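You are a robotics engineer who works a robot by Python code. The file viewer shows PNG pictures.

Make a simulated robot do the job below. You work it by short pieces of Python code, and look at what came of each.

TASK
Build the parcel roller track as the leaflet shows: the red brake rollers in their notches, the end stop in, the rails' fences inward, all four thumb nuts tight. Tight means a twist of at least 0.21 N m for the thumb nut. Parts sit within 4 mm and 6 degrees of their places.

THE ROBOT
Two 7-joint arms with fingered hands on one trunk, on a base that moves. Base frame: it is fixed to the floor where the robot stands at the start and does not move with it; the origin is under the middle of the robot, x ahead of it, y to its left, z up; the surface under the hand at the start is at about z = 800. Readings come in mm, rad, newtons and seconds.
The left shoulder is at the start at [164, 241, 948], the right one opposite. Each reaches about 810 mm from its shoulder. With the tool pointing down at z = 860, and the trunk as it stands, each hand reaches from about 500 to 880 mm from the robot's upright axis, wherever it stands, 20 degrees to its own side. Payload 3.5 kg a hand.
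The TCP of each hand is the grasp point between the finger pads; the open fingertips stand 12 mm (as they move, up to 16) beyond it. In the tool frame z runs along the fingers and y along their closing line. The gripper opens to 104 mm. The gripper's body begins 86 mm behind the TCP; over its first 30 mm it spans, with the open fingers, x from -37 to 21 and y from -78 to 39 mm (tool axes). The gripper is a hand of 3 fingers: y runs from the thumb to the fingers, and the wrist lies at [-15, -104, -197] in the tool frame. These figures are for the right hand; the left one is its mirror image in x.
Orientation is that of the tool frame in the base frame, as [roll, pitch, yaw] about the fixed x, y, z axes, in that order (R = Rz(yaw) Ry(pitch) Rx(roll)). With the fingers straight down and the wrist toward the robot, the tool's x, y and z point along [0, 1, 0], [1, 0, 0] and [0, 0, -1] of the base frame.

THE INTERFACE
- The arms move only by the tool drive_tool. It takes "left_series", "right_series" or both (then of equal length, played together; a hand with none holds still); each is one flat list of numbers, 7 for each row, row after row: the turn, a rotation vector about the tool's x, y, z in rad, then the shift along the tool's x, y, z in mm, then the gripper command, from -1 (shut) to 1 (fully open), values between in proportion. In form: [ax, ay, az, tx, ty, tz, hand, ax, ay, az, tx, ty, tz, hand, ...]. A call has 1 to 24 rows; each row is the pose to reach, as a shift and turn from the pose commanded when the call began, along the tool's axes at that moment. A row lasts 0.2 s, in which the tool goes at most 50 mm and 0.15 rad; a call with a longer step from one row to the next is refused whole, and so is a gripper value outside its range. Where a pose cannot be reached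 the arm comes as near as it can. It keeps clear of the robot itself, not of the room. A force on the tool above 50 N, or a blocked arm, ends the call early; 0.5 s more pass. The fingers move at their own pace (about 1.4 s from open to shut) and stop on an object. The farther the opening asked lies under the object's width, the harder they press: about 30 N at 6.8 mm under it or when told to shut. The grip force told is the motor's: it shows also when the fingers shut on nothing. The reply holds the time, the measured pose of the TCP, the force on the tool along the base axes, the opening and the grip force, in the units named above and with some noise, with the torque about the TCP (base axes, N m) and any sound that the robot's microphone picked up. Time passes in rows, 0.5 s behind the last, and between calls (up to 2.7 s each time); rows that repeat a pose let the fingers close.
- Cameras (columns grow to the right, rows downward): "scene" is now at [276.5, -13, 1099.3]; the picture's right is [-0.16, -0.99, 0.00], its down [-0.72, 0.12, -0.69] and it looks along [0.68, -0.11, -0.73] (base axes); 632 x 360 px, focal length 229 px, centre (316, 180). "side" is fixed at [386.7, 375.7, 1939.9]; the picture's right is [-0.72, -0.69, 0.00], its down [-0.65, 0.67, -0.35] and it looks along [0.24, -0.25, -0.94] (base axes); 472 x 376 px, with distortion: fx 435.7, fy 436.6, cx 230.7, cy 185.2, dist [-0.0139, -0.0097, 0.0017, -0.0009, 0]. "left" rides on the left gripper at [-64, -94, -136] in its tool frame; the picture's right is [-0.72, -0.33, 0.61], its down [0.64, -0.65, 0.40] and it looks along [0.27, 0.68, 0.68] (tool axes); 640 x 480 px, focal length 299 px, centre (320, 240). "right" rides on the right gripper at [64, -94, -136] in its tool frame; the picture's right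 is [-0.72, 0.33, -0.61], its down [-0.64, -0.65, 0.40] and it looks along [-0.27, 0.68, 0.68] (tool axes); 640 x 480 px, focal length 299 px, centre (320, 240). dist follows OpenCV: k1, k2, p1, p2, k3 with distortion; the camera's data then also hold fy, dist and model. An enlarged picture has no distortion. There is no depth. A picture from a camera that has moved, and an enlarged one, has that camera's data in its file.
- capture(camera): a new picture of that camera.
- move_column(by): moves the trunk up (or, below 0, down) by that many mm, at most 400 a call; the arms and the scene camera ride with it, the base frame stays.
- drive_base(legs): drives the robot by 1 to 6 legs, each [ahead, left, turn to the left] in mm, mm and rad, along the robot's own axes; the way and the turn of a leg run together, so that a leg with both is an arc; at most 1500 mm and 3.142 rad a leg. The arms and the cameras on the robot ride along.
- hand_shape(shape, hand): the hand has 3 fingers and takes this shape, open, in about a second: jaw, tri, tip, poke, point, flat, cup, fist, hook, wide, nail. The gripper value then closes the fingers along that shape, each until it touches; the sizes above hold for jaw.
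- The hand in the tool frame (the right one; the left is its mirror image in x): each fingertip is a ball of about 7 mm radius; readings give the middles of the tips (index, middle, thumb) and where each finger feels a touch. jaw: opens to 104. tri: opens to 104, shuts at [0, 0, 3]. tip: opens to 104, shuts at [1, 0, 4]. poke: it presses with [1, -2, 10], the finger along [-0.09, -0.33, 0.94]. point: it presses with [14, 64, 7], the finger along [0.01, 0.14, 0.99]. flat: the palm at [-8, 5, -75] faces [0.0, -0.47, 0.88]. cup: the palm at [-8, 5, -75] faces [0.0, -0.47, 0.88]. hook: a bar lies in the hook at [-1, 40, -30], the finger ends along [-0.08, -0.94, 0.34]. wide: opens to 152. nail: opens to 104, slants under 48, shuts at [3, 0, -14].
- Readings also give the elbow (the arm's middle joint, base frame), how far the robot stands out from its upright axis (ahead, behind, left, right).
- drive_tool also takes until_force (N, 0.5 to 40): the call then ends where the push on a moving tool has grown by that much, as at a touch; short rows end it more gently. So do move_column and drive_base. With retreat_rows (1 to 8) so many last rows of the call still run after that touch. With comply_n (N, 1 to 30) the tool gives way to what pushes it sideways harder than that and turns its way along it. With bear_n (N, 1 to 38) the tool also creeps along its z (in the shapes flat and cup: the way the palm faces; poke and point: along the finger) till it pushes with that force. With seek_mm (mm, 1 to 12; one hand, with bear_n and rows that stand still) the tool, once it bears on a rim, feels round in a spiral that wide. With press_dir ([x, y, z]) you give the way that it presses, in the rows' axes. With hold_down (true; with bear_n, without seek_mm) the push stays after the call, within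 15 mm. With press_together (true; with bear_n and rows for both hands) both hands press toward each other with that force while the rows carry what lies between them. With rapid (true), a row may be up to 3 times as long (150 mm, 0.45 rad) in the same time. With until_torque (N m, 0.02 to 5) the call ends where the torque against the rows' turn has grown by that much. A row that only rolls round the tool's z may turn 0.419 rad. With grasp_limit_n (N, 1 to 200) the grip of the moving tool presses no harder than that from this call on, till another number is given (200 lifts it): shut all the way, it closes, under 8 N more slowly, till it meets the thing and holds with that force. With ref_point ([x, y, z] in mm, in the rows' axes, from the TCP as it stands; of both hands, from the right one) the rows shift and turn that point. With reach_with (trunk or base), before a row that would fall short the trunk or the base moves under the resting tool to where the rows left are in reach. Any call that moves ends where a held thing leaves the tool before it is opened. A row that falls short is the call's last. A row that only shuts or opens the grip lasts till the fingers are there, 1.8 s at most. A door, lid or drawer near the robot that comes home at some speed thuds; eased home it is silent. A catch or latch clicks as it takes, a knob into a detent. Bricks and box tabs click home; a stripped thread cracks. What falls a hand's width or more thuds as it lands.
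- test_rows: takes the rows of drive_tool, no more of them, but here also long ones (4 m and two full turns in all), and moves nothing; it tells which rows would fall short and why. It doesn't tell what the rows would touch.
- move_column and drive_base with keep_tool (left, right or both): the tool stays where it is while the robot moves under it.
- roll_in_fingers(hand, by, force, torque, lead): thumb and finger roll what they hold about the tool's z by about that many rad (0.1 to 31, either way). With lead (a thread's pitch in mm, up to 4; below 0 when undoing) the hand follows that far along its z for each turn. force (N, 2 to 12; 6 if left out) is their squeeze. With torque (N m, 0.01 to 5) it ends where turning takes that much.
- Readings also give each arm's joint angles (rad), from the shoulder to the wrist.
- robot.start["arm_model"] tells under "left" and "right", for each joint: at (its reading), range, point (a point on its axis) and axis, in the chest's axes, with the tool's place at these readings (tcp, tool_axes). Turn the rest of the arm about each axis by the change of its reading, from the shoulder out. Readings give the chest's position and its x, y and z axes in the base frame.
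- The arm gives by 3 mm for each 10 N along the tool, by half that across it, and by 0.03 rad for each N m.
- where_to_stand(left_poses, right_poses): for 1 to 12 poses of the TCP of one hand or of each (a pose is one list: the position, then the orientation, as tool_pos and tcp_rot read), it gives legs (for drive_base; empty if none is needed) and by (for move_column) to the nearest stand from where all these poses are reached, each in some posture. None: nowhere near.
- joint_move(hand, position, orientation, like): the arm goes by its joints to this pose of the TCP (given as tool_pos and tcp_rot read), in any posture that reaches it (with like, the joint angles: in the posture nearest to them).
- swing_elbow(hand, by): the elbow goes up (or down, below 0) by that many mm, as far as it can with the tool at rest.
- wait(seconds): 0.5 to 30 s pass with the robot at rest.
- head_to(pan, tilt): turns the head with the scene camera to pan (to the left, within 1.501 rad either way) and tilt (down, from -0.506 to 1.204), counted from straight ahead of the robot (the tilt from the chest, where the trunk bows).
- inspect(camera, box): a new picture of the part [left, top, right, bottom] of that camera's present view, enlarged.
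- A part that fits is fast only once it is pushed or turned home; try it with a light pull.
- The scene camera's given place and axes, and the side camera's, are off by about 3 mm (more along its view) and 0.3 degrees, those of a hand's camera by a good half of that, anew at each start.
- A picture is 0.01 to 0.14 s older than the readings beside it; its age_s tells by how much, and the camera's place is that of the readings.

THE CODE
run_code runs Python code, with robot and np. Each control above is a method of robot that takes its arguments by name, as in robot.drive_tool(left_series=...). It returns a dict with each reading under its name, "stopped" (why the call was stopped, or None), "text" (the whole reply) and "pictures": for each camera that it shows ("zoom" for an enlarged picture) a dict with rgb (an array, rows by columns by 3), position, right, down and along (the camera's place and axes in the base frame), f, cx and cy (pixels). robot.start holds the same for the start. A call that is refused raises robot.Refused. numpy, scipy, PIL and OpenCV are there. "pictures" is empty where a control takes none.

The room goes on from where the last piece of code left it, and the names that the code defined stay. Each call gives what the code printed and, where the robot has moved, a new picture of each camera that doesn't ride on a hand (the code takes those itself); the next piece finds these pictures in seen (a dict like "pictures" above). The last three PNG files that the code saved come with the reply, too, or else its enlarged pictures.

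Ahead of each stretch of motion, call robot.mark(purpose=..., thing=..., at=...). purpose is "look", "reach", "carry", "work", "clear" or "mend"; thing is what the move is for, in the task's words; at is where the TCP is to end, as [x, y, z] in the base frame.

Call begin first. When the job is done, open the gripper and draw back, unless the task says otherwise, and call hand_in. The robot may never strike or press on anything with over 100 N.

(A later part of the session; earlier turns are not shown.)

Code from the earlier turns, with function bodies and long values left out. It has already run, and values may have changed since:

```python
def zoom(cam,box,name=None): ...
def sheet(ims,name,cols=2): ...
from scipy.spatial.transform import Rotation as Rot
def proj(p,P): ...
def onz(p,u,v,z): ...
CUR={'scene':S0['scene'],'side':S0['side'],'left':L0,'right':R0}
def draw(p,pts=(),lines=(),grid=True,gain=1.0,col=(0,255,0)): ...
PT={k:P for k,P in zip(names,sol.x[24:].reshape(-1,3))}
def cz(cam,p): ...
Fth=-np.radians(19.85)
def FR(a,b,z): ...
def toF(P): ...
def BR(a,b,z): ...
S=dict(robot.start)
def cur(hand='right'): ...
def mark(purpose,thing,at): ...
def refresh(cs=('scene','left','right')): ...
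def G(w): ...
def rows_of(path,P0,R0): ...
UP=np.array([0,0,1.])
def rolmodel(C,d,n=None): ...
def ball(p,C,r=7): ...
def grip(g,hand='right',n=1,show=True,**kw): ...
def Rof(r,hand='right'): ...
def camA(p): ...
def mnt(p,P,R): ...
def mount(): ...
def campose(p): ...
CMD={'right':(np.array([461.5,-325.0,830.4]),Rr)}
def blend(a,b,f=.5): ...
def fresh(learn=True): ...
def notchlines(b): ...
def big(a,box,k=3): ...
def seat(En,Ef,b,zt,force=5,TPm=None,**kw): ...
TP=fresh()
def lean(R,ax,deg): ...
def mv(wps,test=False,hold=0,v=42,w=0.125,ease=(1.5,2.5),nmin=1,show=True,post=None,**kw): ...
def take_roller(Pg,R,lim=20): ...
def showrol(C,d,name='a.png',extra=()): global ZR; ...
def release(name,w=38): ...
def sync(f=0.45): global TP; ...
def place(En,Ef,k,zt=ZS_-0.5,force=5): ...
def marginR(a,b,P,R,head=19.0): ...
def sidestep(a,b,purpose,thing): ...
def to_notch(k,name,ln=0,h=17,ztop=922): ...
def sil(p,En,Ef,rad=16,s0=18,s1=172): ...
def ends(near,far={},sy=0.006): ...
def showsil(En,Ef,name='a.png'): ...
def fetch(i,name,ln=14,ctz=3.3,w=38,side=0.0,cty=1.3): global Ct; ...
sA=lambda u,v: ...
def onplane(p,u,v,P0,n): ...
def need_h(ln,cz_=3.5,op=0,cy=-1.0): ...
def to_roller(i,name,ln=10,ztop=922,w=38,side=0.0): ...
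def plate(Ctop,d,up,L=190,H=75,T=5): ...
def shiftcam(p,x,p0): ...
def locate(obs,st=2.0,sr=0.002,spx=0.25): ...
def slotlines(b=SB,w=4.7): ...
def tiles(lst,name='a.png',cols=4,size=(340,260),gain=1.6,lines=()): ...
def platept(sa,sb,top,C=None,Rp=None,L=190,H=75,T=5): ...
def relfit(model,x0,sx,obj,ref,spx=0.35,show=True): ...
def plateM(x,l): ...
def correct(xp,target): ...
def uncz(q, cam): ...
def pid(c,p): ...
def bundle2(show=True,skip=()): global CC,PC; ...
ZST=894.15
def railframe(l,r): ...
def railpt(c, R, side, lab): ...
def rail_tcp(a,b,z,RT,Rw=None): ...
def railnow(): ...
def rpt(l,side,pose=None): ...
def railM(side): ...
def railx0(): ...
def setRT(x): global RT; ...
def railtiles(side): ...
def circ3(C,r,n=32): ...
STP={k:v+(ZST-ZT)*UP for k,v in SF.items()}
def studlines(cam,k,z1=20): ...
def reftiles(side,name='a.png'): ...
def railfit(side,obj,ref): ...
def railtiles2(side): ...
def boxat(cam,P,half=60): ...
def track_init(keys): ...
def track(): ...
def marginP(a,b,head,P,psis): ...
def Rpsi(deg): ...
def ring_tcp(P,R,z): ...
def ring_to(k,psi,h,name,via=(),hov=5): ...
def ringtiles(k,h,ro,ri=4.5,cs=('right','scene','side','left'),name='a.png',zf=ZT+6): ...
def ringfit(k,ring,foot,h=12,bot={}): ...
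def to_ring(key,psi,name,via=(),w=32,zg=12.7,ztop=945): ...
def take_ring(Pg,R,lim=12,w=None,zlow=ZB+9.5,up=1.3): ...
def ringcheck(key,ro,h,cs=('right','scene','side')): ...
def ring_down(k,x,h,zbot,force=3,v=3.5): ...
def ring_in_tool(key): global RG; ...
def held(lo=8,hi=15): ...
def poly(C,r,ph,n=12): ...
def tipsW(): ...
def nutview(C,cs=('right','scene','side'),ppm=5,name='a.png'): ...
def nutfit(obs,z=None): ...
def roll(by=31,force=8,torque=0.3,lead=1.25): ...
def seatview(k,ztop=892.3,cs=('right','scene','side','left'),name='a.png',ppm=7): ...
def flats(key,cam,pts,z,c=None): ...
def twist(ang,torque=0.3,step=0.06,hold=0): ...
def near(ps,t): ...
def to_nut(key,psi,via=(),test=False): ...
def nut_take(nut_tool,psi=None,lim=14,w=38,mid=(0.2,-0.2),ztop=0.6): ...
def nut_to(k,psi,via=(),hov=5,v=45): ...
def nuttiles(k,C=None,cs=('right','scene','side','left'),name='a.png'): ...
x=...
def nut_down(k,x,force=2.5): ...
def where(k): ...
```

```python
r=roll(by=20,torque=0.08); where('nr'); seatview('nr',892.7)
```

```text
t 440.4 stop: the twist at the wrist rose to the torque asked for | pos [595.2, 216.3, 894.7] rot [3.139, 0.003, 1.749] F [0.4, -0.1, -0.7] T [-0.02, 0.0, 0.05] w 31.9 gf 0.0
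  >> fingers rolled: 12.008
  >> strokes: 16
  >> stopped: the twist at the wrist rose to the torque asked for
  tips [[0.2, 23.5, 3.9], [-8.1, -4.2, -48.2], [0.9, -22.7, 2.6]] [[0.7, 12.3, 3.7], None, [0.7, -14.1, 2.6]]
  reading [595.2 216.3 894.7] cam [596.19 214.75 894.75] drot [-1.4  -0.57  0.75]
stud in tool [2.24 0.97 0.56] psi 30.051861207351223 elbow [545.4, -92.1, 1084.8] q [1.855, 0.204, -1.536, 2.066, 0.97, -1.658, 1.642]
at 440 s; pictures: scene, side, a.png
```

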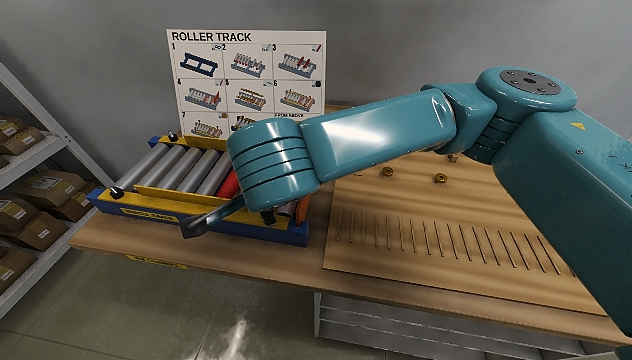

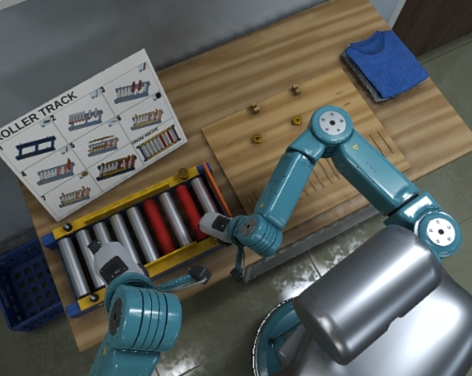

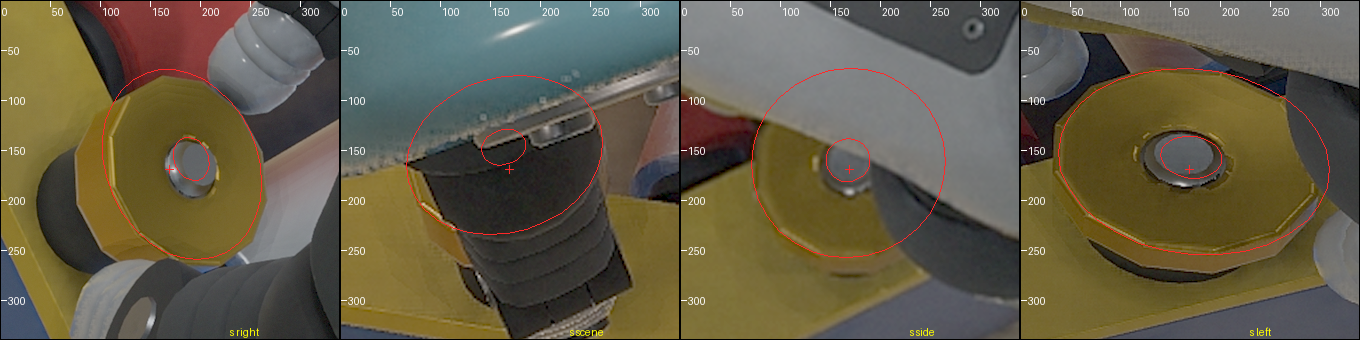

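```python
c,ps=flats('s','right',[(164,76),(110,134),(114,181),(140,233),(265,199),(253,241)],892.7)
cp=campose(CUR['right']); nt=cp[1].T@(np.r_[c,892.7]-cp[0]); print(nt,cp[0])
C=STP['nr'].copy(); C[2]=892.7
tiles([('s2',c_,C,13) for c_ in ('right','left')],'a.png',size=(560,460),cols=2,gain=2.3)
```

```text
right centre [596.09 217.08] psi of flats 1.9525778248611232 rms 0.21853902940912903
[2.3  0.32 2.04] [596.17 214.77 894.75]
at 440 s; pictures: a.png
```

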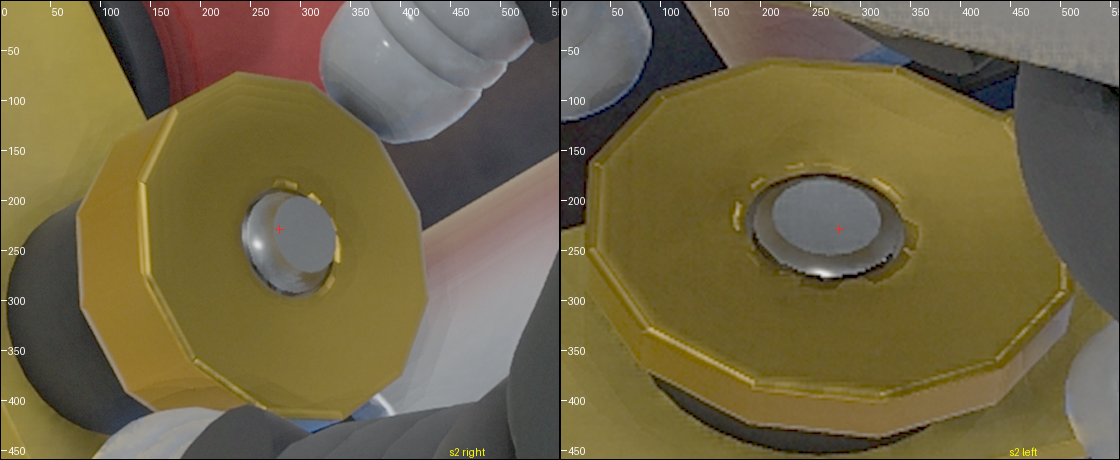

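```python
def regrip(nt,psi,zt=0.7):
    P,R=CMD['right']; T=P+R@(np.array(nt)-[0.2,0.2,-zt]); mark('work','thumb nut',T)
    r=mv([dict(P=T,R=Rpsi(psi))],v=5,w=.1,ease=(0,0),post=-1,grasp_limit_n=30)
    if S['right_finger_force']<20: r=grip(-1,n=2)
    print('  tips',S['right_fingertips'],r.get('right_touch')); return r
r=regrip(nt,32)
```

```text
t 442.1 stop: None | pos [596.3, 216.1, 891.5] rot [3.14, -0.003, 1.787] F [0.0, -0.7, -0.5] T [-0.01, -0.02, -0.04] w 20.4 gf 30.1
  n 2 err [ 1.1  -1.9  -0.46] mrad [ 3.27 -0.92  3.8 ] elbow [545.0, -94.5, 1080.2] q [1.847, 0.215, -1.538, 2.07, 0.96, -1.627, 1.613]
  tips [[0.5, 17.0, 4.1], [-9.5, -2.6, -54.6], [0.2, -18.2, 1.7]] [[1.0, 14.3, 4.7], None, [-0.6, -12.1, 1.9]]
at 442 s; pictures: scene, side
```

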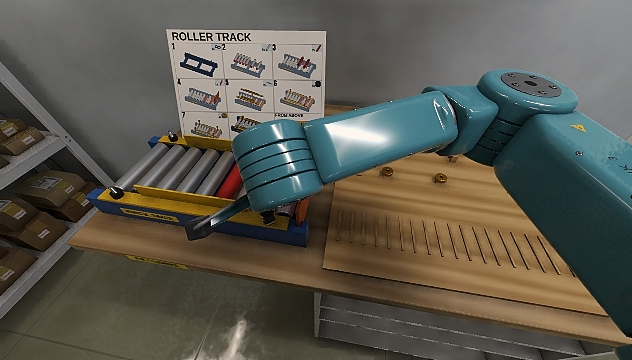

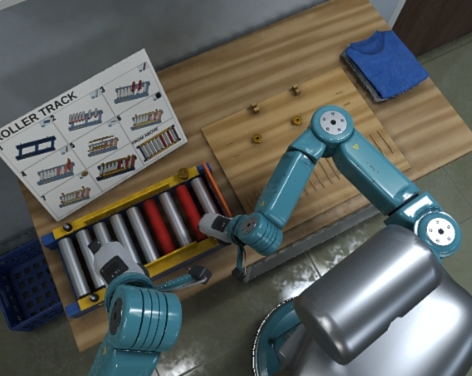

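```python
sync(); refresh(('left',)); seatview('nr',892.7); where('nr')
```

```text
reading [596.3 216.1 891.5] cam [597.04 217.24 891.48] drot [-0.15  1.67 -1.7 ]
stud in tool [ 0.84  0.34 -2.4 ] psi 32.07603709312326 elbow [545.0, -94.5, 1080.2] q [1.847, 0.215, -1.538, 2.07, 0.96, -1.627, 1.613]
at 442 s; pictures: a.png
```

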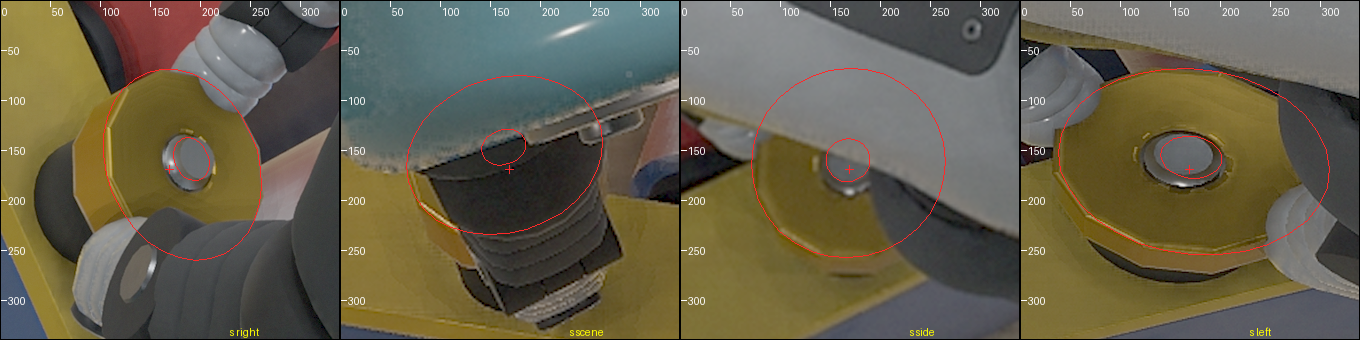

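```python
r=twist(0.9,step=0.07); seatview('nr',892.6); where('nr')
```

```text
t 445.6 stop: stopped in row 10 (right hand): the torque grew by the amount asked; the commanded pose is now the measured one | pos [596.1, 217.8, 891.6] rot [-3.141, -0.006, 1.211] F [0.9, -0.5, 0.7] T [0.01, -0.02, 0.35] w 19.0 gf 30.4
  >> stopped in row 10 (right hand): the torque grew by the amount asked; the commanded pose is now the measured one
  turned [-0.    0.    0.58] tips [[0.4, 17.0, 3.6], [-9.0, -3.2, -59.7], [-0.3, -18.6, 1.8]] [[-0.6, 14.6, 4.9], None, [-0.1, -14.6, 1.4]]
  reading [596.1 217.8 891.6] cam [595.91 217.54 892.41] drot [ 0.09 -0.92  1.14]
stud in tool [ 0.76 -0.19 -2.28] psi -0.7695769132371115 elbow [545.3, -33.7, 1116.6] q [1.969, 0.01, -1.649, 1.887, 1.164, -1.838, 2.18]
at 446 s; pictures: scene, side, a.png
```

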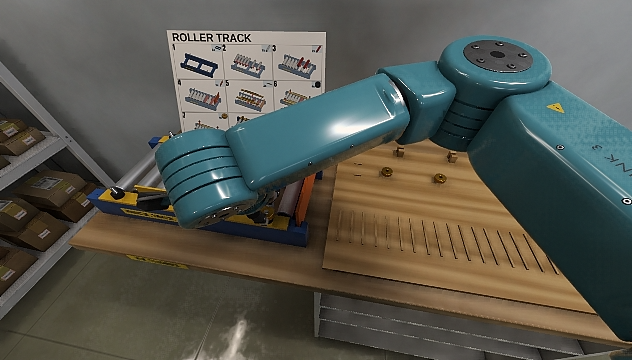

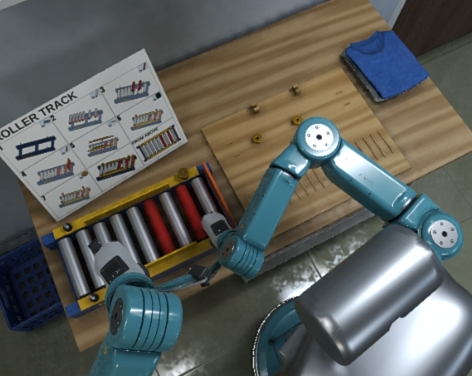

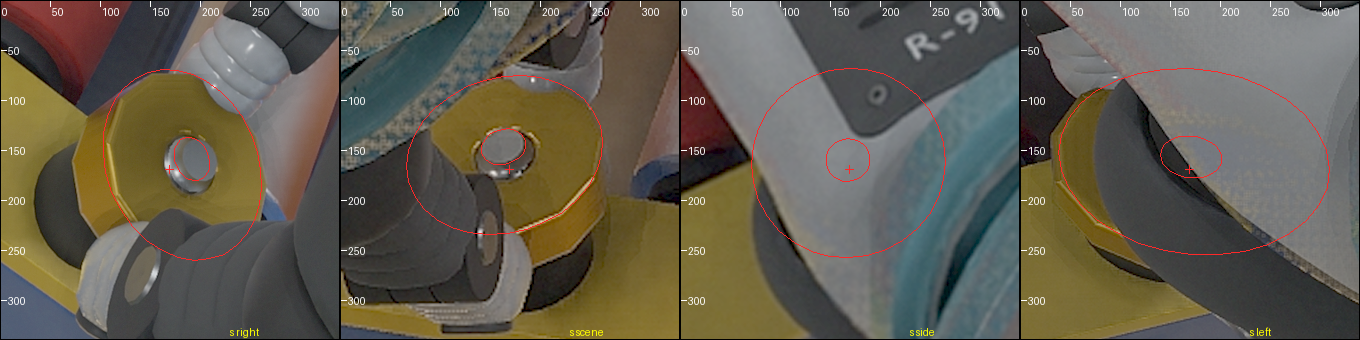

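```python
print(BR(-355,450,0),BR(-375,165,0),S['robot x, y, heading'])
def pose(P,R): return [float(v) for v in P]+[float(v) for v in Rot.from_matrix(R).as_euler('xyz')]
ps_=[pose(np.r_[STP[k][:2],892],Rpsi(p)) for k in ('fl','nl') for p in (5,55)]+[pose(PT['nut1'],Rpsi(29))]
print(robot.where_to_stand(right_poses=ps_)['text'][:400])
release('thumb nut',42)
CMD['right']=(CMD['right'][0],blend(cur(),campose(robot.capture(camera='right')['pictures']['right']),.5)[1])
to_nut('nut2',25.5,via=[dict(P=BR(170,120,950),r=120)])
```

```text
[250.37 442.97   0.  ] [138.66 180.01   0.  ] [135.6, 180.7, -0.003]
legs: [[225.0, 225.0, 0.0]]
by: 0.0
t 447.0 stop: None | pos [596.3, 217.9, 891.6] rot [-3.139, -0.006, 1.202] F [1.0, -0.5, 0.3] T [-0.04, 0.02, 0.0] w 42.3 gf 0.1
  tips [[0.4, 28.8, 3.8], [-9.4, -3.6, -47.7], [0.0, -28.2, 3.7]]
t 451.1 stop: None | pos [684.6, -205.8, 836.4] rot [3.138, 0.0, 1.668] F [0.5, -0.3, 0.5] T [-0.03, 0.03, 0.01] w 42.3 gf 0.1
  n 18 err [0.18 1.23 0.1 ] mrad [ 0.35 -3.58 -1.75] elbow [328.5, -348.1, 1079.9] q [1.974, 1.37, -1.89, 1.918, 1.185, -0.833, 0.609]
[[0.4, 28.8, 3.8], [-9.4, -3.6, -47.7], [0.0, -28.2, 3.7]]
  reading [ 684.6 -205.8  836.4] cam [ 684.75 -205.58  837.02] drot [2.74 1.56 1.66]
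nut in tool by cam [-1.25 -0.5  14.5 ] by blend [-0.4  -0.19 13.98]
at 451 s; pictures: scene, side, a.png
```

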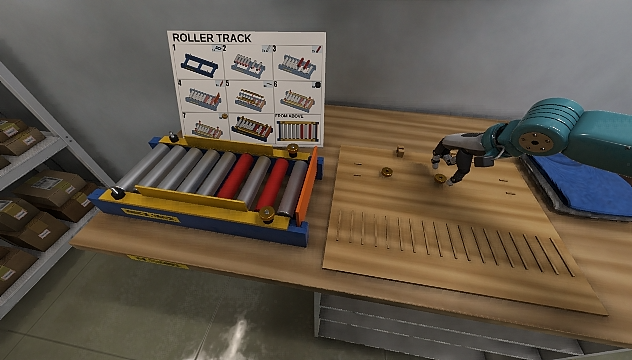

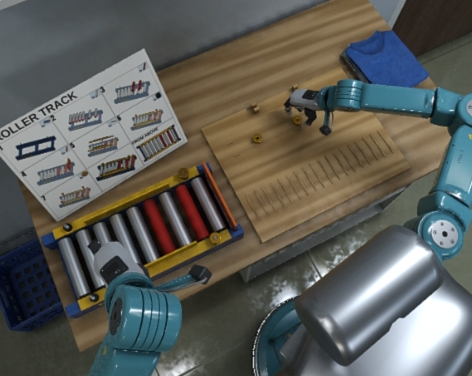

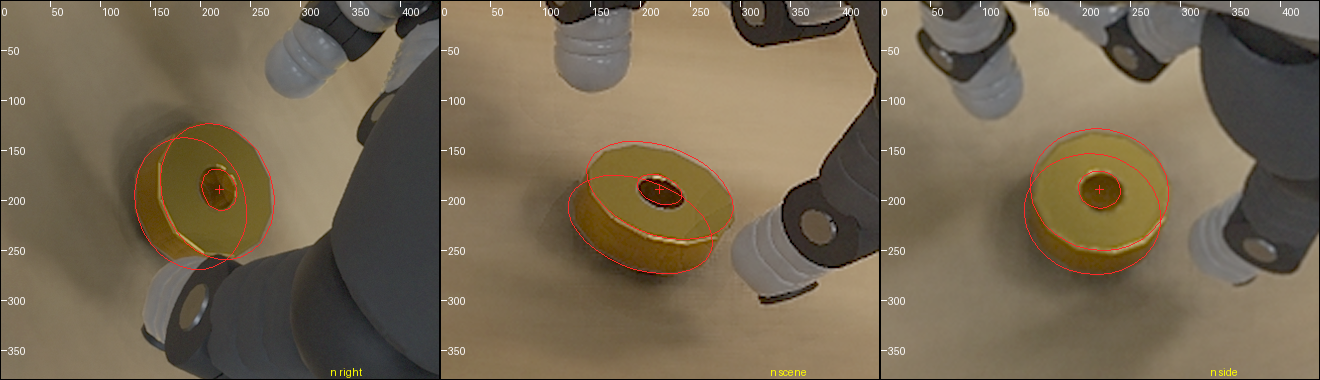

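```python
nut_take([-1.1,-0.3,14.3],25.5,ztop=1.0)
nutview(PT['nut2'],ppm=6)
P0,R0=CMD['right']; x0=np.array([*S['robot x, y, heading'][:2],0])
for ab in ((-355,450),(-345,480)):
    sh=BR(*ab,0)-x0; print(ab)
    for k in ('fl','nl'):
        for psi in (-10,0,10,45,60):
            T=np.r_[STP[k][:2],892]-sh
            rows=rows_of([(np.r_[P0[:2],950],R0,-1),(FR(60,-130,950)-sh,Rpsi(45),-1),(np.r_[T[:2],950],Rpsi(45),-1),(T,Rpsi(45),-1),(T,Rpsi(psi),-1)],P0,R0)
            print(' ',k,psi,robot.test_rows(right_series=rows)['text'].split('\n')[0][:160])
    T=PT['nut1']-sh
    print('  nut1',robot.test_rows(right_series=rows_of([(np.r_[P0[:2],950],R0,-1),(np.r_[T[:2],950],Rpsi(29),-1),(T,Rpsi(29),-1)],P0,R0))['text'].split('\n')[0][:160])
```

```text
t 452.6 stop: None | pos [684.4, -206.5, 820.7] rot [3.14, 0.0, 1.668] F [0.3, 0.2, -0.2] T [-0.02, 0.0, 0.0] w 38.9 gf 0.0
  n 5 err [-0.19  1.22 -0.48] mrad [ 0.16 -1.58 -1.75] elbow [333.1, -349.4, 1075.0] q [1.936, 1.36, -1.901, 1.901, 1.154, -0.791, 0.627]
t 454.2 stop: None | pos [684.4, -206.8, 821.1] rot [3.138, 0.0, 1.668] F [0.4, 0.3, 0.1] T [-0.01, 0.03, -0.03] w 21.4 gf 14.2
  tips [[-0.3, 16.3, 5.0], [-9.2, -2.2, -51.5], [-0.1, -19.8, 2.2]]
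  tips [[-0.3, 16.3, 5.0], [-9.2, -2.2, -51.5], [-0.1, -19.8, 2.2]] [[-0.3, 11.8, 4.9], None, [0.3, -15.9, 3.1]]
  reading [ 684.4 -206.8  821.1] cam [ 685.71 -208.08  821.15] drot [2.96 1.   1.31]
(-355, 450)
  fl -10 every row is in reach
  fl 0 every row is in reach
  fl 10 every row is in reach
  fl 45 every row is in reach
  fl 60 every row is in reach
  nl -10 every row is in reach
  nl 0 every row is in reach
  nl 10 every row is in reach
  nl 45 every row is in reach
  nl 60 every row is in reach
  nut1 every row is in reach
(-345, 480)
  fl -10 every row is in reach
  fl 0 every row is in reach
  fl 10 every row is in reach
  fl 45 every row is in reach
  fl 60 every row is in reach
  nl -10 every row is in reach
  nl 0 every row is in reach
  nl 10 every row is in reach
  nl 45 every row is in reach
  nl 60 every row is in reach
  nut1 every row is in reach
at 454 s; pictures: scene, side, a.png
```

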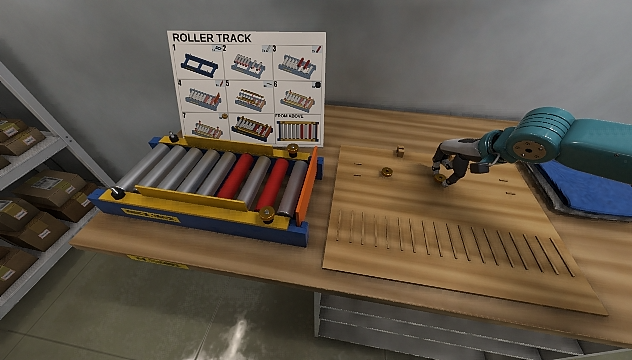

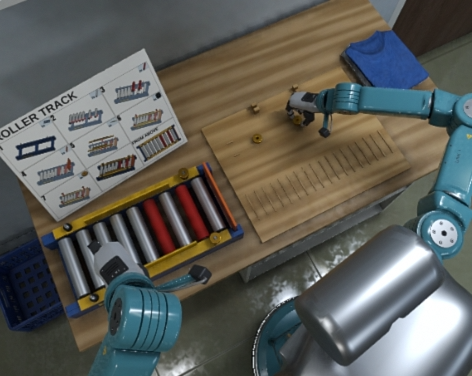

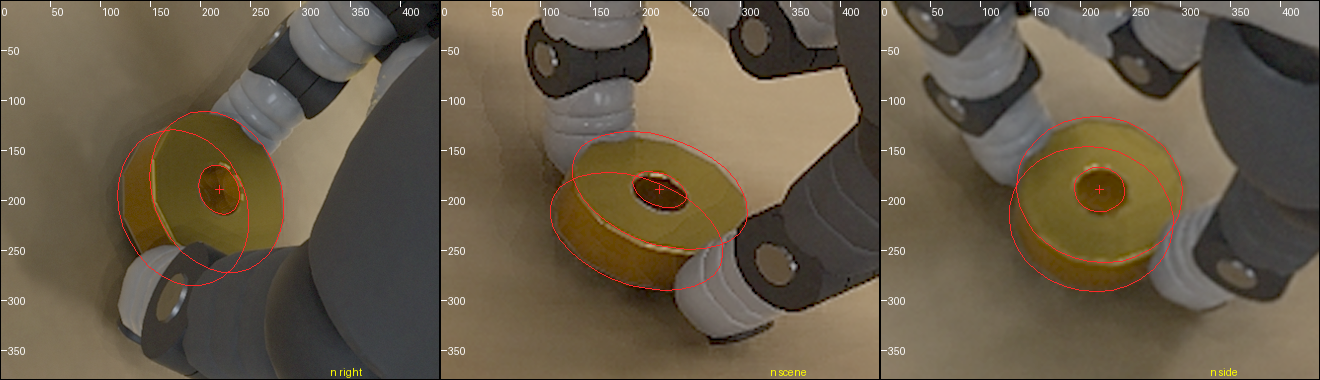

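```python
RG=np.array([0.6,-1.6,-1.4])
x0=np.array([*S['robot x, y, heading'][:2],0]); sh=BR(-355,450,0)-x0
T=FR(75,-130,950)-sh; P0=CMD['right'][0]
mark('carry','thumb nut',T)
r=mv([dict(P=[P0[0],P0[1],925],r=60,s=.7),dict(P=T,R=Rpsi(35))])
r=sidestep(-355,450,'carry','thumb nut'); print(S['right_fingertips'],r.get('right_touch'))
```

```text
t 456.4 stop: None | pos [651.7, -73.9, 949.2] rot [3.14, 0.0, 1.835] F [0.1, -0.6, -0.4] T [-0.01, -0.01, 0.01] w 21.5 gf 14.4
  n 9 err [-0.6  -1.08 -0.8 ] mrad [ 0.42 -1.54 -0.56] elbow [377.2, -326.9, 1118.0] q [2.199, 1.189, -1.742, 2.169, 1.342, -1.157, 0.789]
t 458.6 stop: None | pos [765.6, 191.6, 949.1] rot [3.14, 0.0, 1.838] F [0.1, -0.2, -0.3] T [-0.03, 0.02, 0.0] w 21.5 gf 14.2
[113.99 262.61   0.  ] [251.7, 445.5, 0.003] [250.37 442.97   0.  ]
  reading [765.6 191.6 949.1] cam [766.82 190.93 948.38] drot [ 0.68  1.04 -0.69]
[[-0.3, 16.3, 5.0], [-8.8, -1.5, -58.5], [-0.1, -19.8, 2.2]] [[0.2, 12.1, 4.2], None, [-0.6, -15.1, 2.4]]
at 459 s; pictures: scene, side
```

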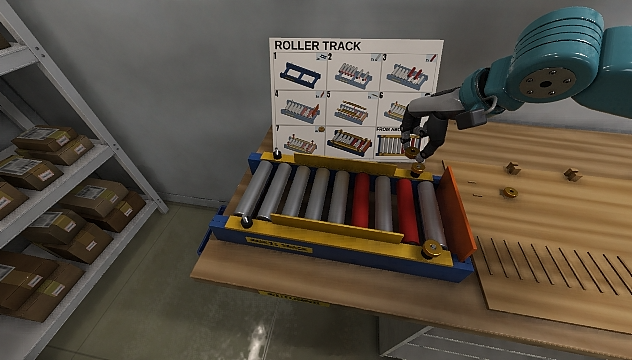

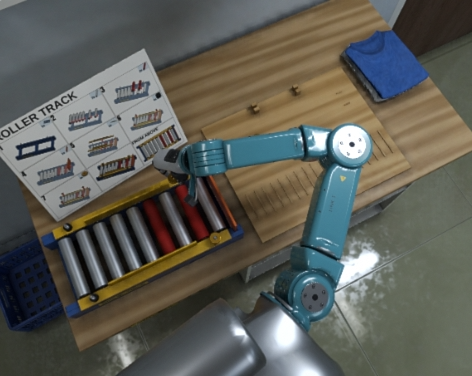

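```python
nut_to('fl',40,hov=4)
nuttiles('fl')
```

```text
t 461.5 stop: None | pos [885.9, 455.9, 910.6] rot [3.138, -0.001, 1.922] F [-0.9, 0.2, -1.1] T [0.01, 0.01, 0.0] w 21.5 gf 13.9
  n 11 err [-1.04 -0.16 -0.15] mrad [ 2.18 -3.03 -0.83] elbow [655.5, 164.1, 1124.5] q [2.009, 0.23, -1.731, 1.407, 1.248, -1.063, 0.962]
  tips [[-0.2, 16.3, 3.7], [-8.8, -1.5, -58.5], [-0.1, -19.8, 2.2]] [[-0.5, 11.9, 4.5], None, [-0.2, -14.4, 3.2]]
  reading [885.9 455.9 910.6] cam [887.27 456.78 910.89] drot [-0.32 -0.24  0.04]
nut top - stud top [-0.25  0.08 17.99]
at 461 s; pictures: scene, side, a.png
```

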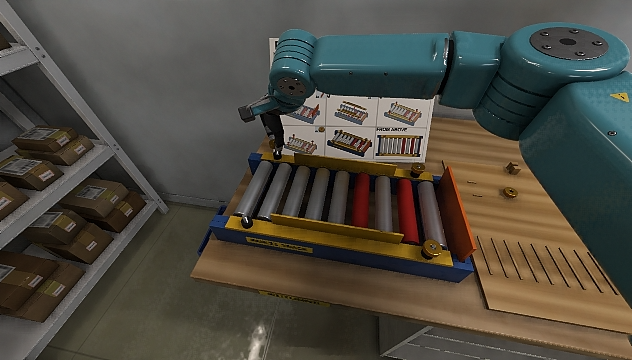

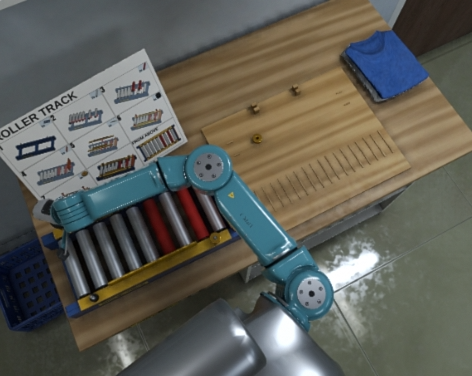

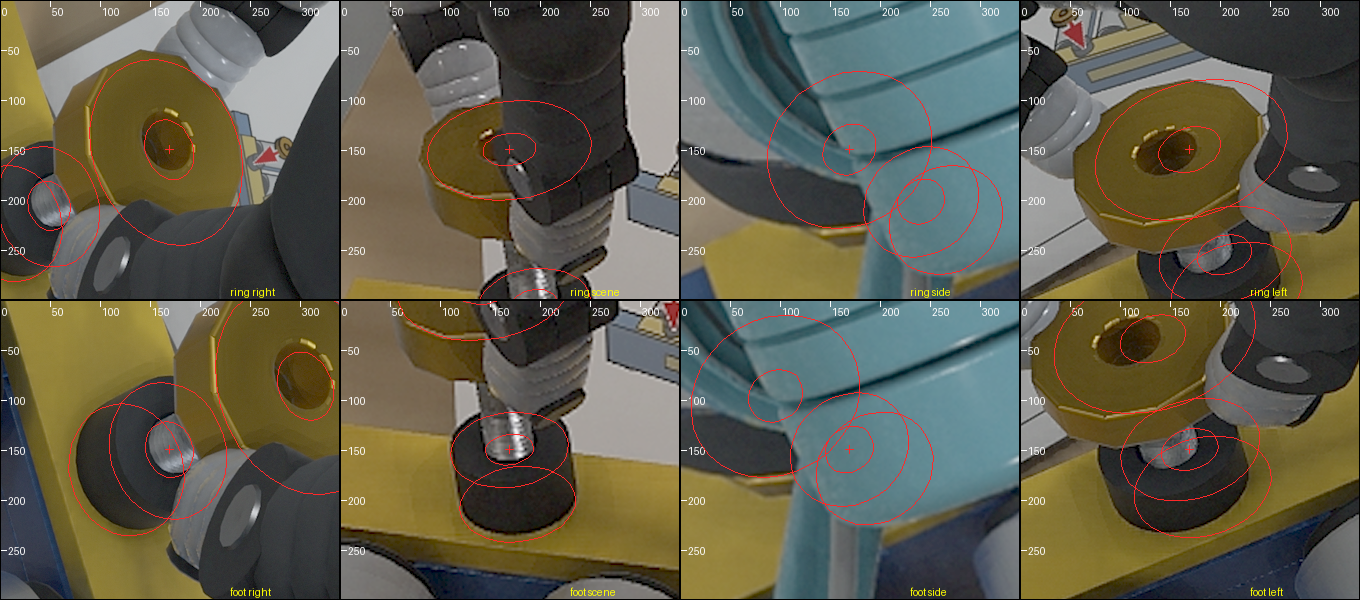

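```python
x=ringfit('fl',ring={'right':(167,141),'left':(146,152),'scene':(162,148)},foot={'right':(171,145),'left':(149,147),'scene':(168,147)})
```

```text
res {'ringri': [-0.0, -0.0], 'ringle': [-0.0, -0.0], 'ringsc': [0.1, 0.0], 'footri': [0.0, 0.0], 'footle': [0.0, 0.0], 'footsc': [-0.0, -0.0]}
x [94.8602, 161.729, 912.2576] sd [0.5146, 0.1834, 0.574]
{'left': [-1.8, -1.3, -0.4], 'right': [-0.4, -0.4, -0.3], 'scene': [-0.2, -0.2, -0.3]}
ring top - stud top [-0.84  0.83 18.11]
at 461 s; pictures: none, as the robot has not moved
```

```python
r=nut_down('fl',x)
seatview('fl',897.4); where('fl')
```

```text
t 463.8 stop: stopped in row 9 (right hand): the force on the tool changed by as much as was asked; the commanded pose now lies on the row's line, as far along as the tool got | pos [887.2, 454.5, 895.1] rot [3.138, -0.001, 1.922] F [0.8, 0.7, -1.2] T [0.01, -0.02, 0.01] w 21.7 gf 13.5
  n 11 err [-0.04 -0.66  3.96] mrad [ 0.97 -1.14 -0.34] elbow [655.8, 160.4, 1117.9] q [1.981, 0.234, -1.742, 1.412, 1.216, -1.044, 0.976]
  >> stopped in row 9 (right hand): the force on the tool changed by as much as was asked; the commanded pose now lies on the row's line, as far along as the tool got
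  reading [887.2 454.5 895.1] cam [887.57 454.04 896.04] drot [ 0.59 -0.96  0.47]
nut top over stud top 2.672904357251923 [[-0.2, 16.3, 3.7], [-8.8, -1.5, -58.5], [-0.1, -19.8, 2.2]] [[1.2, 12.2, 4.1], None, [0.2, -15.2, 2.9]]
stud in tool [ 1.95 -1.5   1.16] psi 39.96951533412411 elbow [655.8, 160.4, 1117.9] q [1.981, 0.234, -1.742, 1.412, 1.216, -1.044, 0.976]
at 464 s; pictures: scene, side, a.png
```

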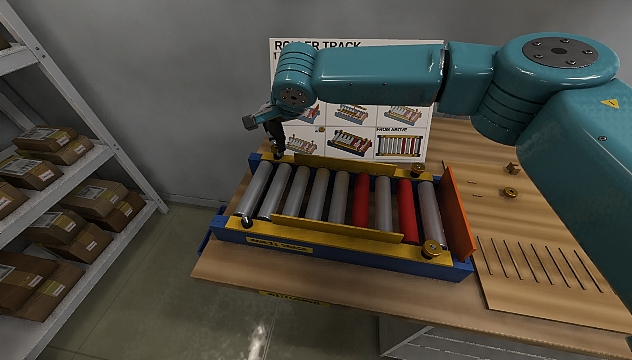

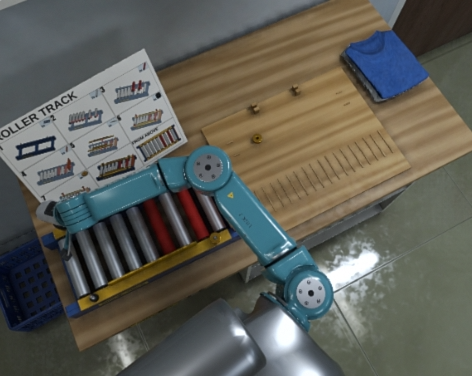

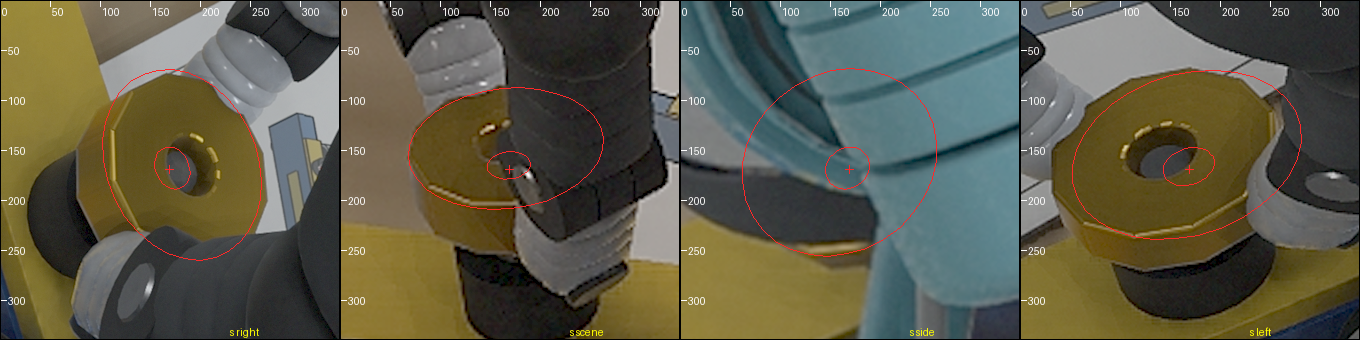

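```python
r=roll(by=26,torque=0.08); where('fl')
def closeview(k,cs=('right','scene','left')):
    C=STP[k].copy(); C[2]=892.7
    tiles([('s2',c_,C,12) for c_ in cs],'a.png',size=(450,440),cols=len(cs),gain=2.3,lines=[circ3(STP[k],3.1)])
closeview('fl')
```

```text
t 515.3 stop: the twist at the wrist rose to the torque asked for | pos [886.7, 454.4, 892.1] rot [3.138, -0.001, 1.922] F [-0.4, 0.9, 0.5] T [-0.02, 0.0, 0.0] w 29.9 gf 0.1
  >> fingers rolled: 20.612
  >> strokes: 26
  >> stopped: the twist at the wrist rose to the torque asked for
  tips [[0.7, 21.1, 4.4], [-9.0, -2.7, -50.2], [0.8, -23.6, 3.0]] [[1.2, 12.2, 4.1], None, [0.2, -15.2, 2.9]]
  reading [886.7 454.4 892.1] cam [886.64 453.44 892.7 ] drot [-1.96 -1.82  2.6 ]
stud in tool [ 2.3 -0.7 -1.9] psi 39.98999199166034 elbow [656.5, 163.9, 1112.9] q [1.974, 0.236, -1.745, 1.415, 1.208, -1.04, 0.981]
at 515 s; pictures: scene, side, a.png
```

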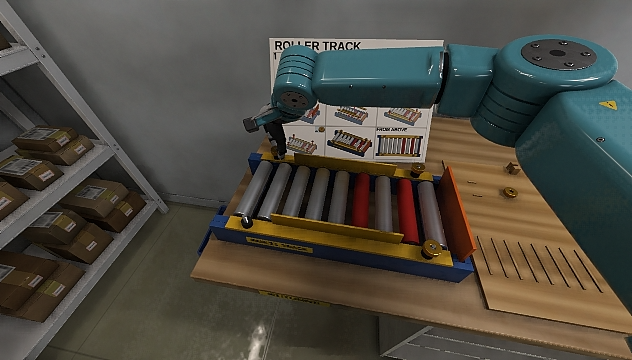

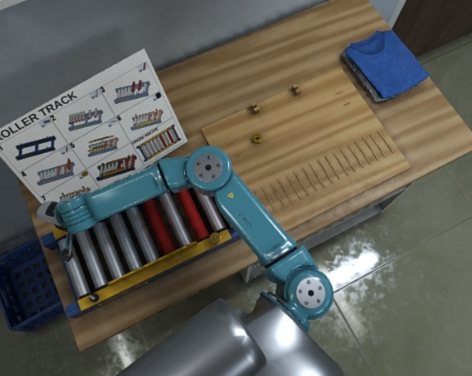

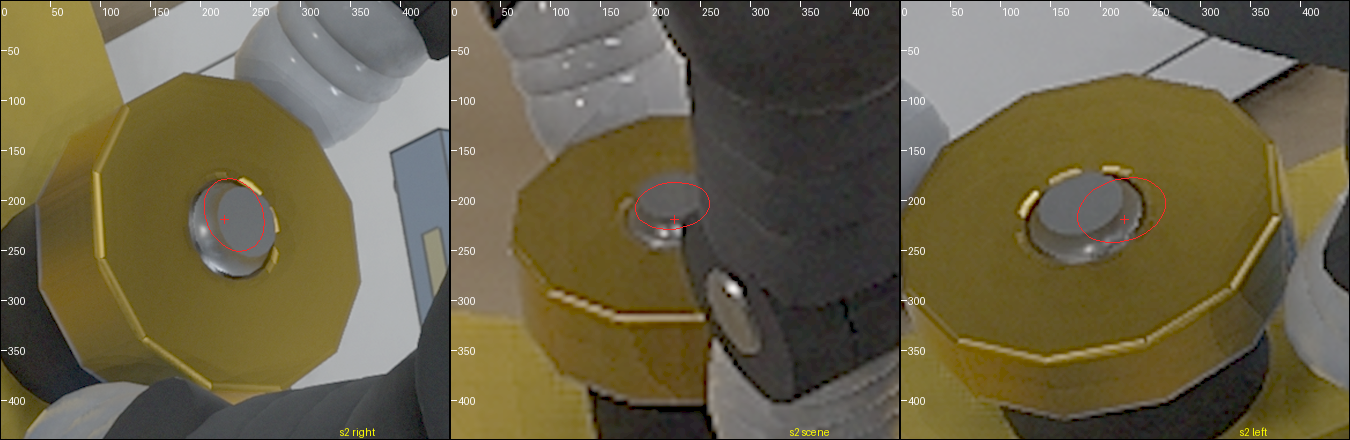

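```python
c,ps=flats('s2','right',[(184,73),(127,105),(97,174),(103,258),(145,339),(211,388),(337,352),(360,283),(351,201)],892.7)
cp=campose(CUR['right']); nt=cp[1].T@(np.r_[c,892.7]-cp[0]); print(nt,cp[0],near(ps,40))
```

```text
right centre [885.36 454.99] psi of flats 12.397690982749438 rms 0.17998906309944415
[ 1.89 -0.66 -0.02] [886.64 453.44 892.69] 42.39769098274944
at 515 s; pictures: none, as the robot has not moved
```

```python
sc=cz('scene',CUR['scene']); sd=cz('side',zoom('side',[0,0,472,376]))
sheet([draw(zoom('scene',[230,20,470,180]),gain=1.3),draw(sd,gain=1.3)],'b.png',2)
for nm,P in dict(a=FR(150,160,810),b=FR(200,160,810)).items(): print(nm,proj(sc,P),proj(sd,P))
print('side bottom corners',toF(onz(sd,187,138,801)),toF(onz(sd,48,222,801)))
print('scene bottom right',toF(onz(sc,424,166,801)))
```

```text
a [286.26 160.53] [ 71.11 216.55]
b [290.87 149.29] [ 65.28 200.98]
side bottom corners [ 233.39 -223.08  801.  ] [167.09 223.89 801.  ]
scene bottom right [ 208.12 -217.43  801.  ]
at 515 s; pictures: b.png
```

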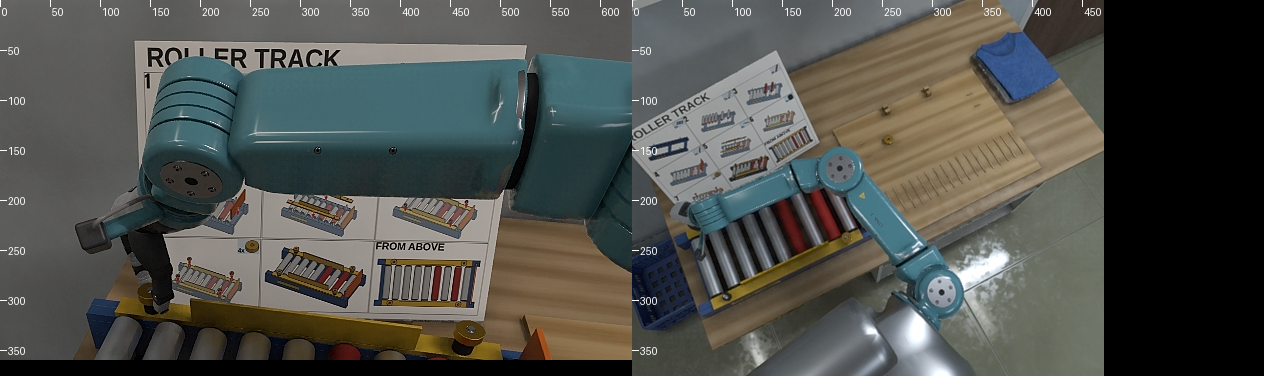

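```python
r=regrip(nt,42.4)
T=r.get('right_touch'); ok=T is not None and T[0] is not None and T[2] is not None and np.linalg.norm(S['right_ft_force'])<5
sync(); where('fl')
if ok:
    r=twist(0.9,step=0.07); where('fl')
closeview('fl')
```

```text
t 517.3 stop: None | pos [885.1, 455.8, 891.4] rot [-3.138, -0.003, 1.961] F [1.2, 0.3, -0.3] T [-0.03, -0.04, -0.02] w 19.1 gf 29.7
  n 2 err [-0.19  0.35 -0.16] mrad [ 1.4   4.47 -3.71] elbow [656.9, 159.9, 1111.8] q [1.967, 0.243, -1.737, 1.412, 1.23, -1.025, 0.925]
  tips [[-0.7, 16.9, 3.7], [-8.0, -2.4, -53.8], [-0.3, -18.4, 2.8]] [[0.5, 14.2, 4.2], None, [-0.2, -13.0, 2.2]]
  reading [885.1 455.8 891.4] cam [887.11 455.23 891.12] drot [ 1.89 -2.02  2.07]
stud in tool [ 0.72 -0.17 -2.72] psi 42.33128329482907 elbow [656.9, 159.9, 1111.8] q [1.967, 0.243, -1.737, 1.412, 1.23, -1.025, 0.925]
t 521.0 stop: stopped in row 10 (right hand): the torque grew by the amount asked; the commanded pose is now the measured one | pos [885.1, 455.8, 891.4] rot [3.142, -0.003, 1.369] F [-1.2, -0.7, 1.0] T [0.0, -0.02, 0.35] w 18.1 gf 29.9
  >> stopped in row 10 (right hand): the torque grew by the amount asked; the commanded pose is now the measured one
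  turned [-0.    0.    0.59] tips [[1.4, 17.3, 3.7], [-8.3, -1.8, -58.0], [-0.8, -17.6, 3.0]] [[-0.2, 13.7, 4.8], None, [-0.1, -13.7, 3.2]]
  reading [885.1 455.8 891.4] cam [885.47 455.5  891.84] drot [-0.26  0.23 -1.54]
stud in tool [ 0.46 -0.36 -2.64] psi 8.248418403216426 elbow [658.5, 209.4, 1122.6] q [1.993, 0.07, -1.773, 1.319, 1.133, -1.367, 1.536]
at 521 s; pictures: scene, side, a.png
```

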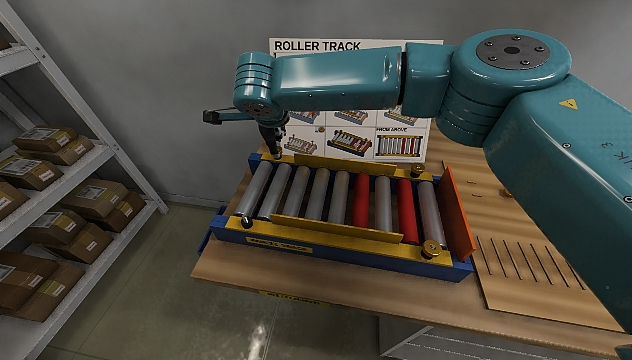

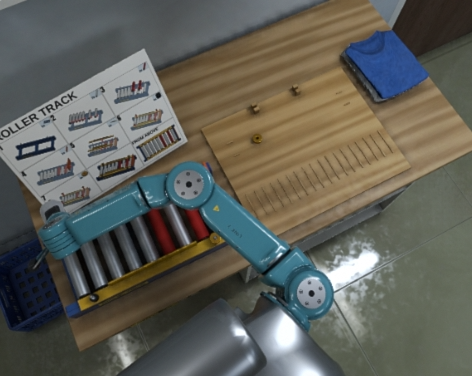

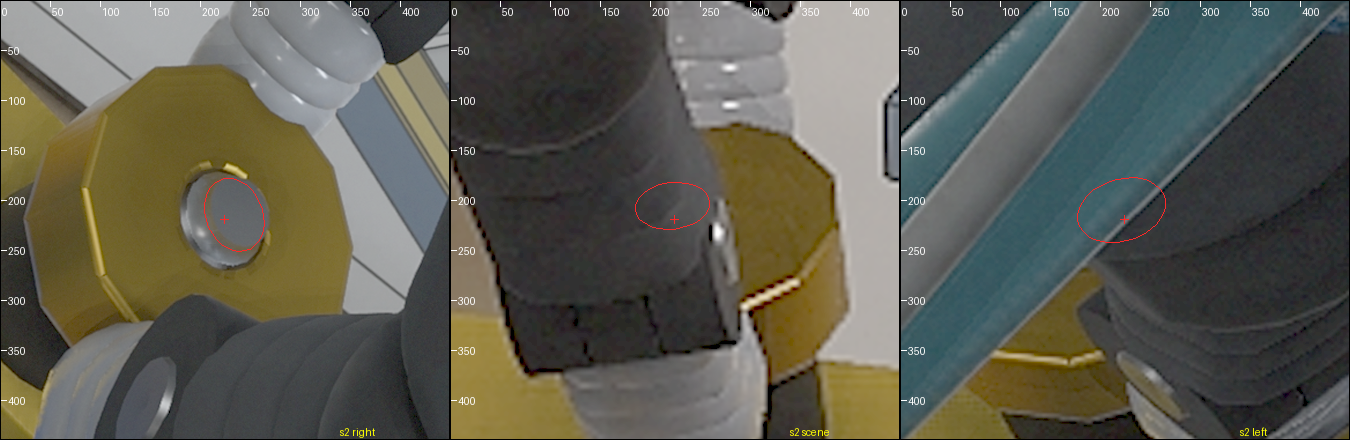

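```python
release('thumb nut',42)
CMD['right']=(CMD['right'][0],blend(cur(),campose(robot.capture(camera='right')['pictures']['right']),.5)[1])
to_nut('nut1',29.4,via=[dict(P=FR(75,-130,950),r=120)])
```

```text
t 522.6 stop: None | pos [885.1, 456.0, 891.3] rot [-3.138, -0.002, 1.358] F [0.2, -0.1, -0.2] T [-0.03, 0.02, 0.04] w 42.1 gf 0.0
  tips [[0.7, 28.2, 3.6], [-9.5, -3.9, -47.7], [-0.5, -30.3, 3.0]]
t 527.2 stop: None | pos [729.1, -83.9, 836.3] rot [-3.141, 0.003, 1.74] F [-0.1, 0.7, 0.1] T [-0.01, -0.01, 0.03] w 41.8 gf 0.0
  n 21 err [ 1.18 -1.49  0.  ] mrad [-3.06  0.08  2.18] elbow [350.1, -100.8, 1068.2] q [1.934, 1.693, -1.792, 1.735, 1.637, -0.82, -0.169]
[[0.7, 28.2, 3.6], [-9.4, -4.8, -47.2], [-0.5, -30.3, 3.0]]
  reading [729.1 -83.9 836.3] cam [730.15 -82.99 835.73] drot [ 0.07 -0.38 -1.06]
nut in tool by cam [ 1.19 -2.08 13.01] by blend [ 0.8  -0.67 13.45]
at 527 s; pictures: scene, side, a.png
```

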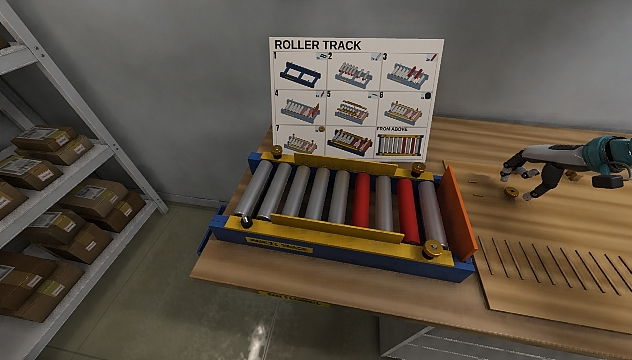

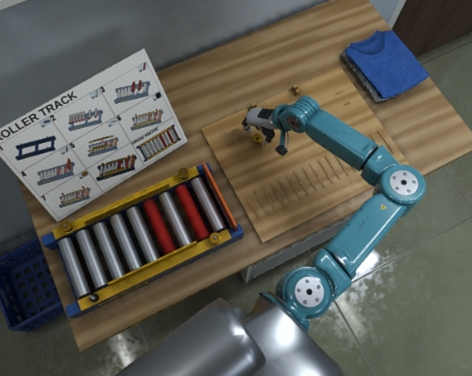

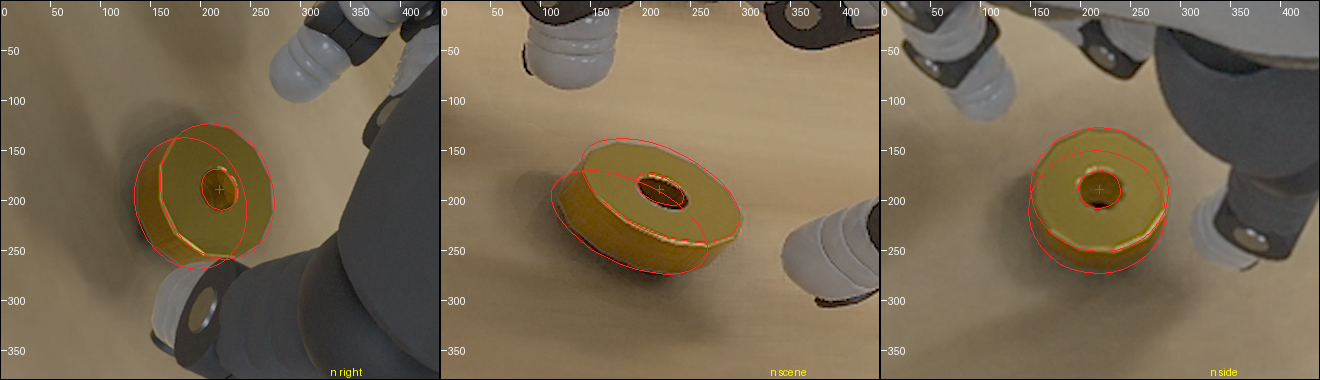

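```python
nut_take([1.2,-2.0,13.2],29.4,mid=(0.2,-0.6),ztop=0.7)
nutview(PT['nut1'],ppm=6)
```

```text
t 528.4 stop: None | pos [728.6, -82.6, 823.1] rot [-3.141, 0.003, 1.74] F [-0.2, 0.8, -0.1] T [0.0, 0.01, 0.01] w 38.5 gf 0.0
  n 4 err [ 1.46 -0.45  0.83] mrad [-3.06  0.08  2.18] elbow [352.2, -97.4, 1063.4] q [1.908, 1.689, -1.815, 1.735, 1.634, -0.771, -0.169]
t 530.0 stop: None | pos [728.5, -82.7, 823.1] rot [-3.141, 0.003, 1.738] F [0.6, -0.5, -1.1] T [0.0, 0.05, -0.01] w 23.3 gf 14.3
  tips [[0.2, 16.6, 3.4], [-9.6, -2.9, -52.0], [0.0, -19.8, 2.6]]
  tips [[0.2, 16.6, 3.4], [-9.6, -2.9, -52.0], [0.0, -19.8, 2.6]] [[-0.2, 12.4, 4.6], None, [0.1, -15.6, 3.0]]
  reading [728.5 -82.7 823.1] cam [728.19 -82.64 821.73] drot [-0.51  1.9   2.31]
at 530 s; pictures: scene, side, a.png
```

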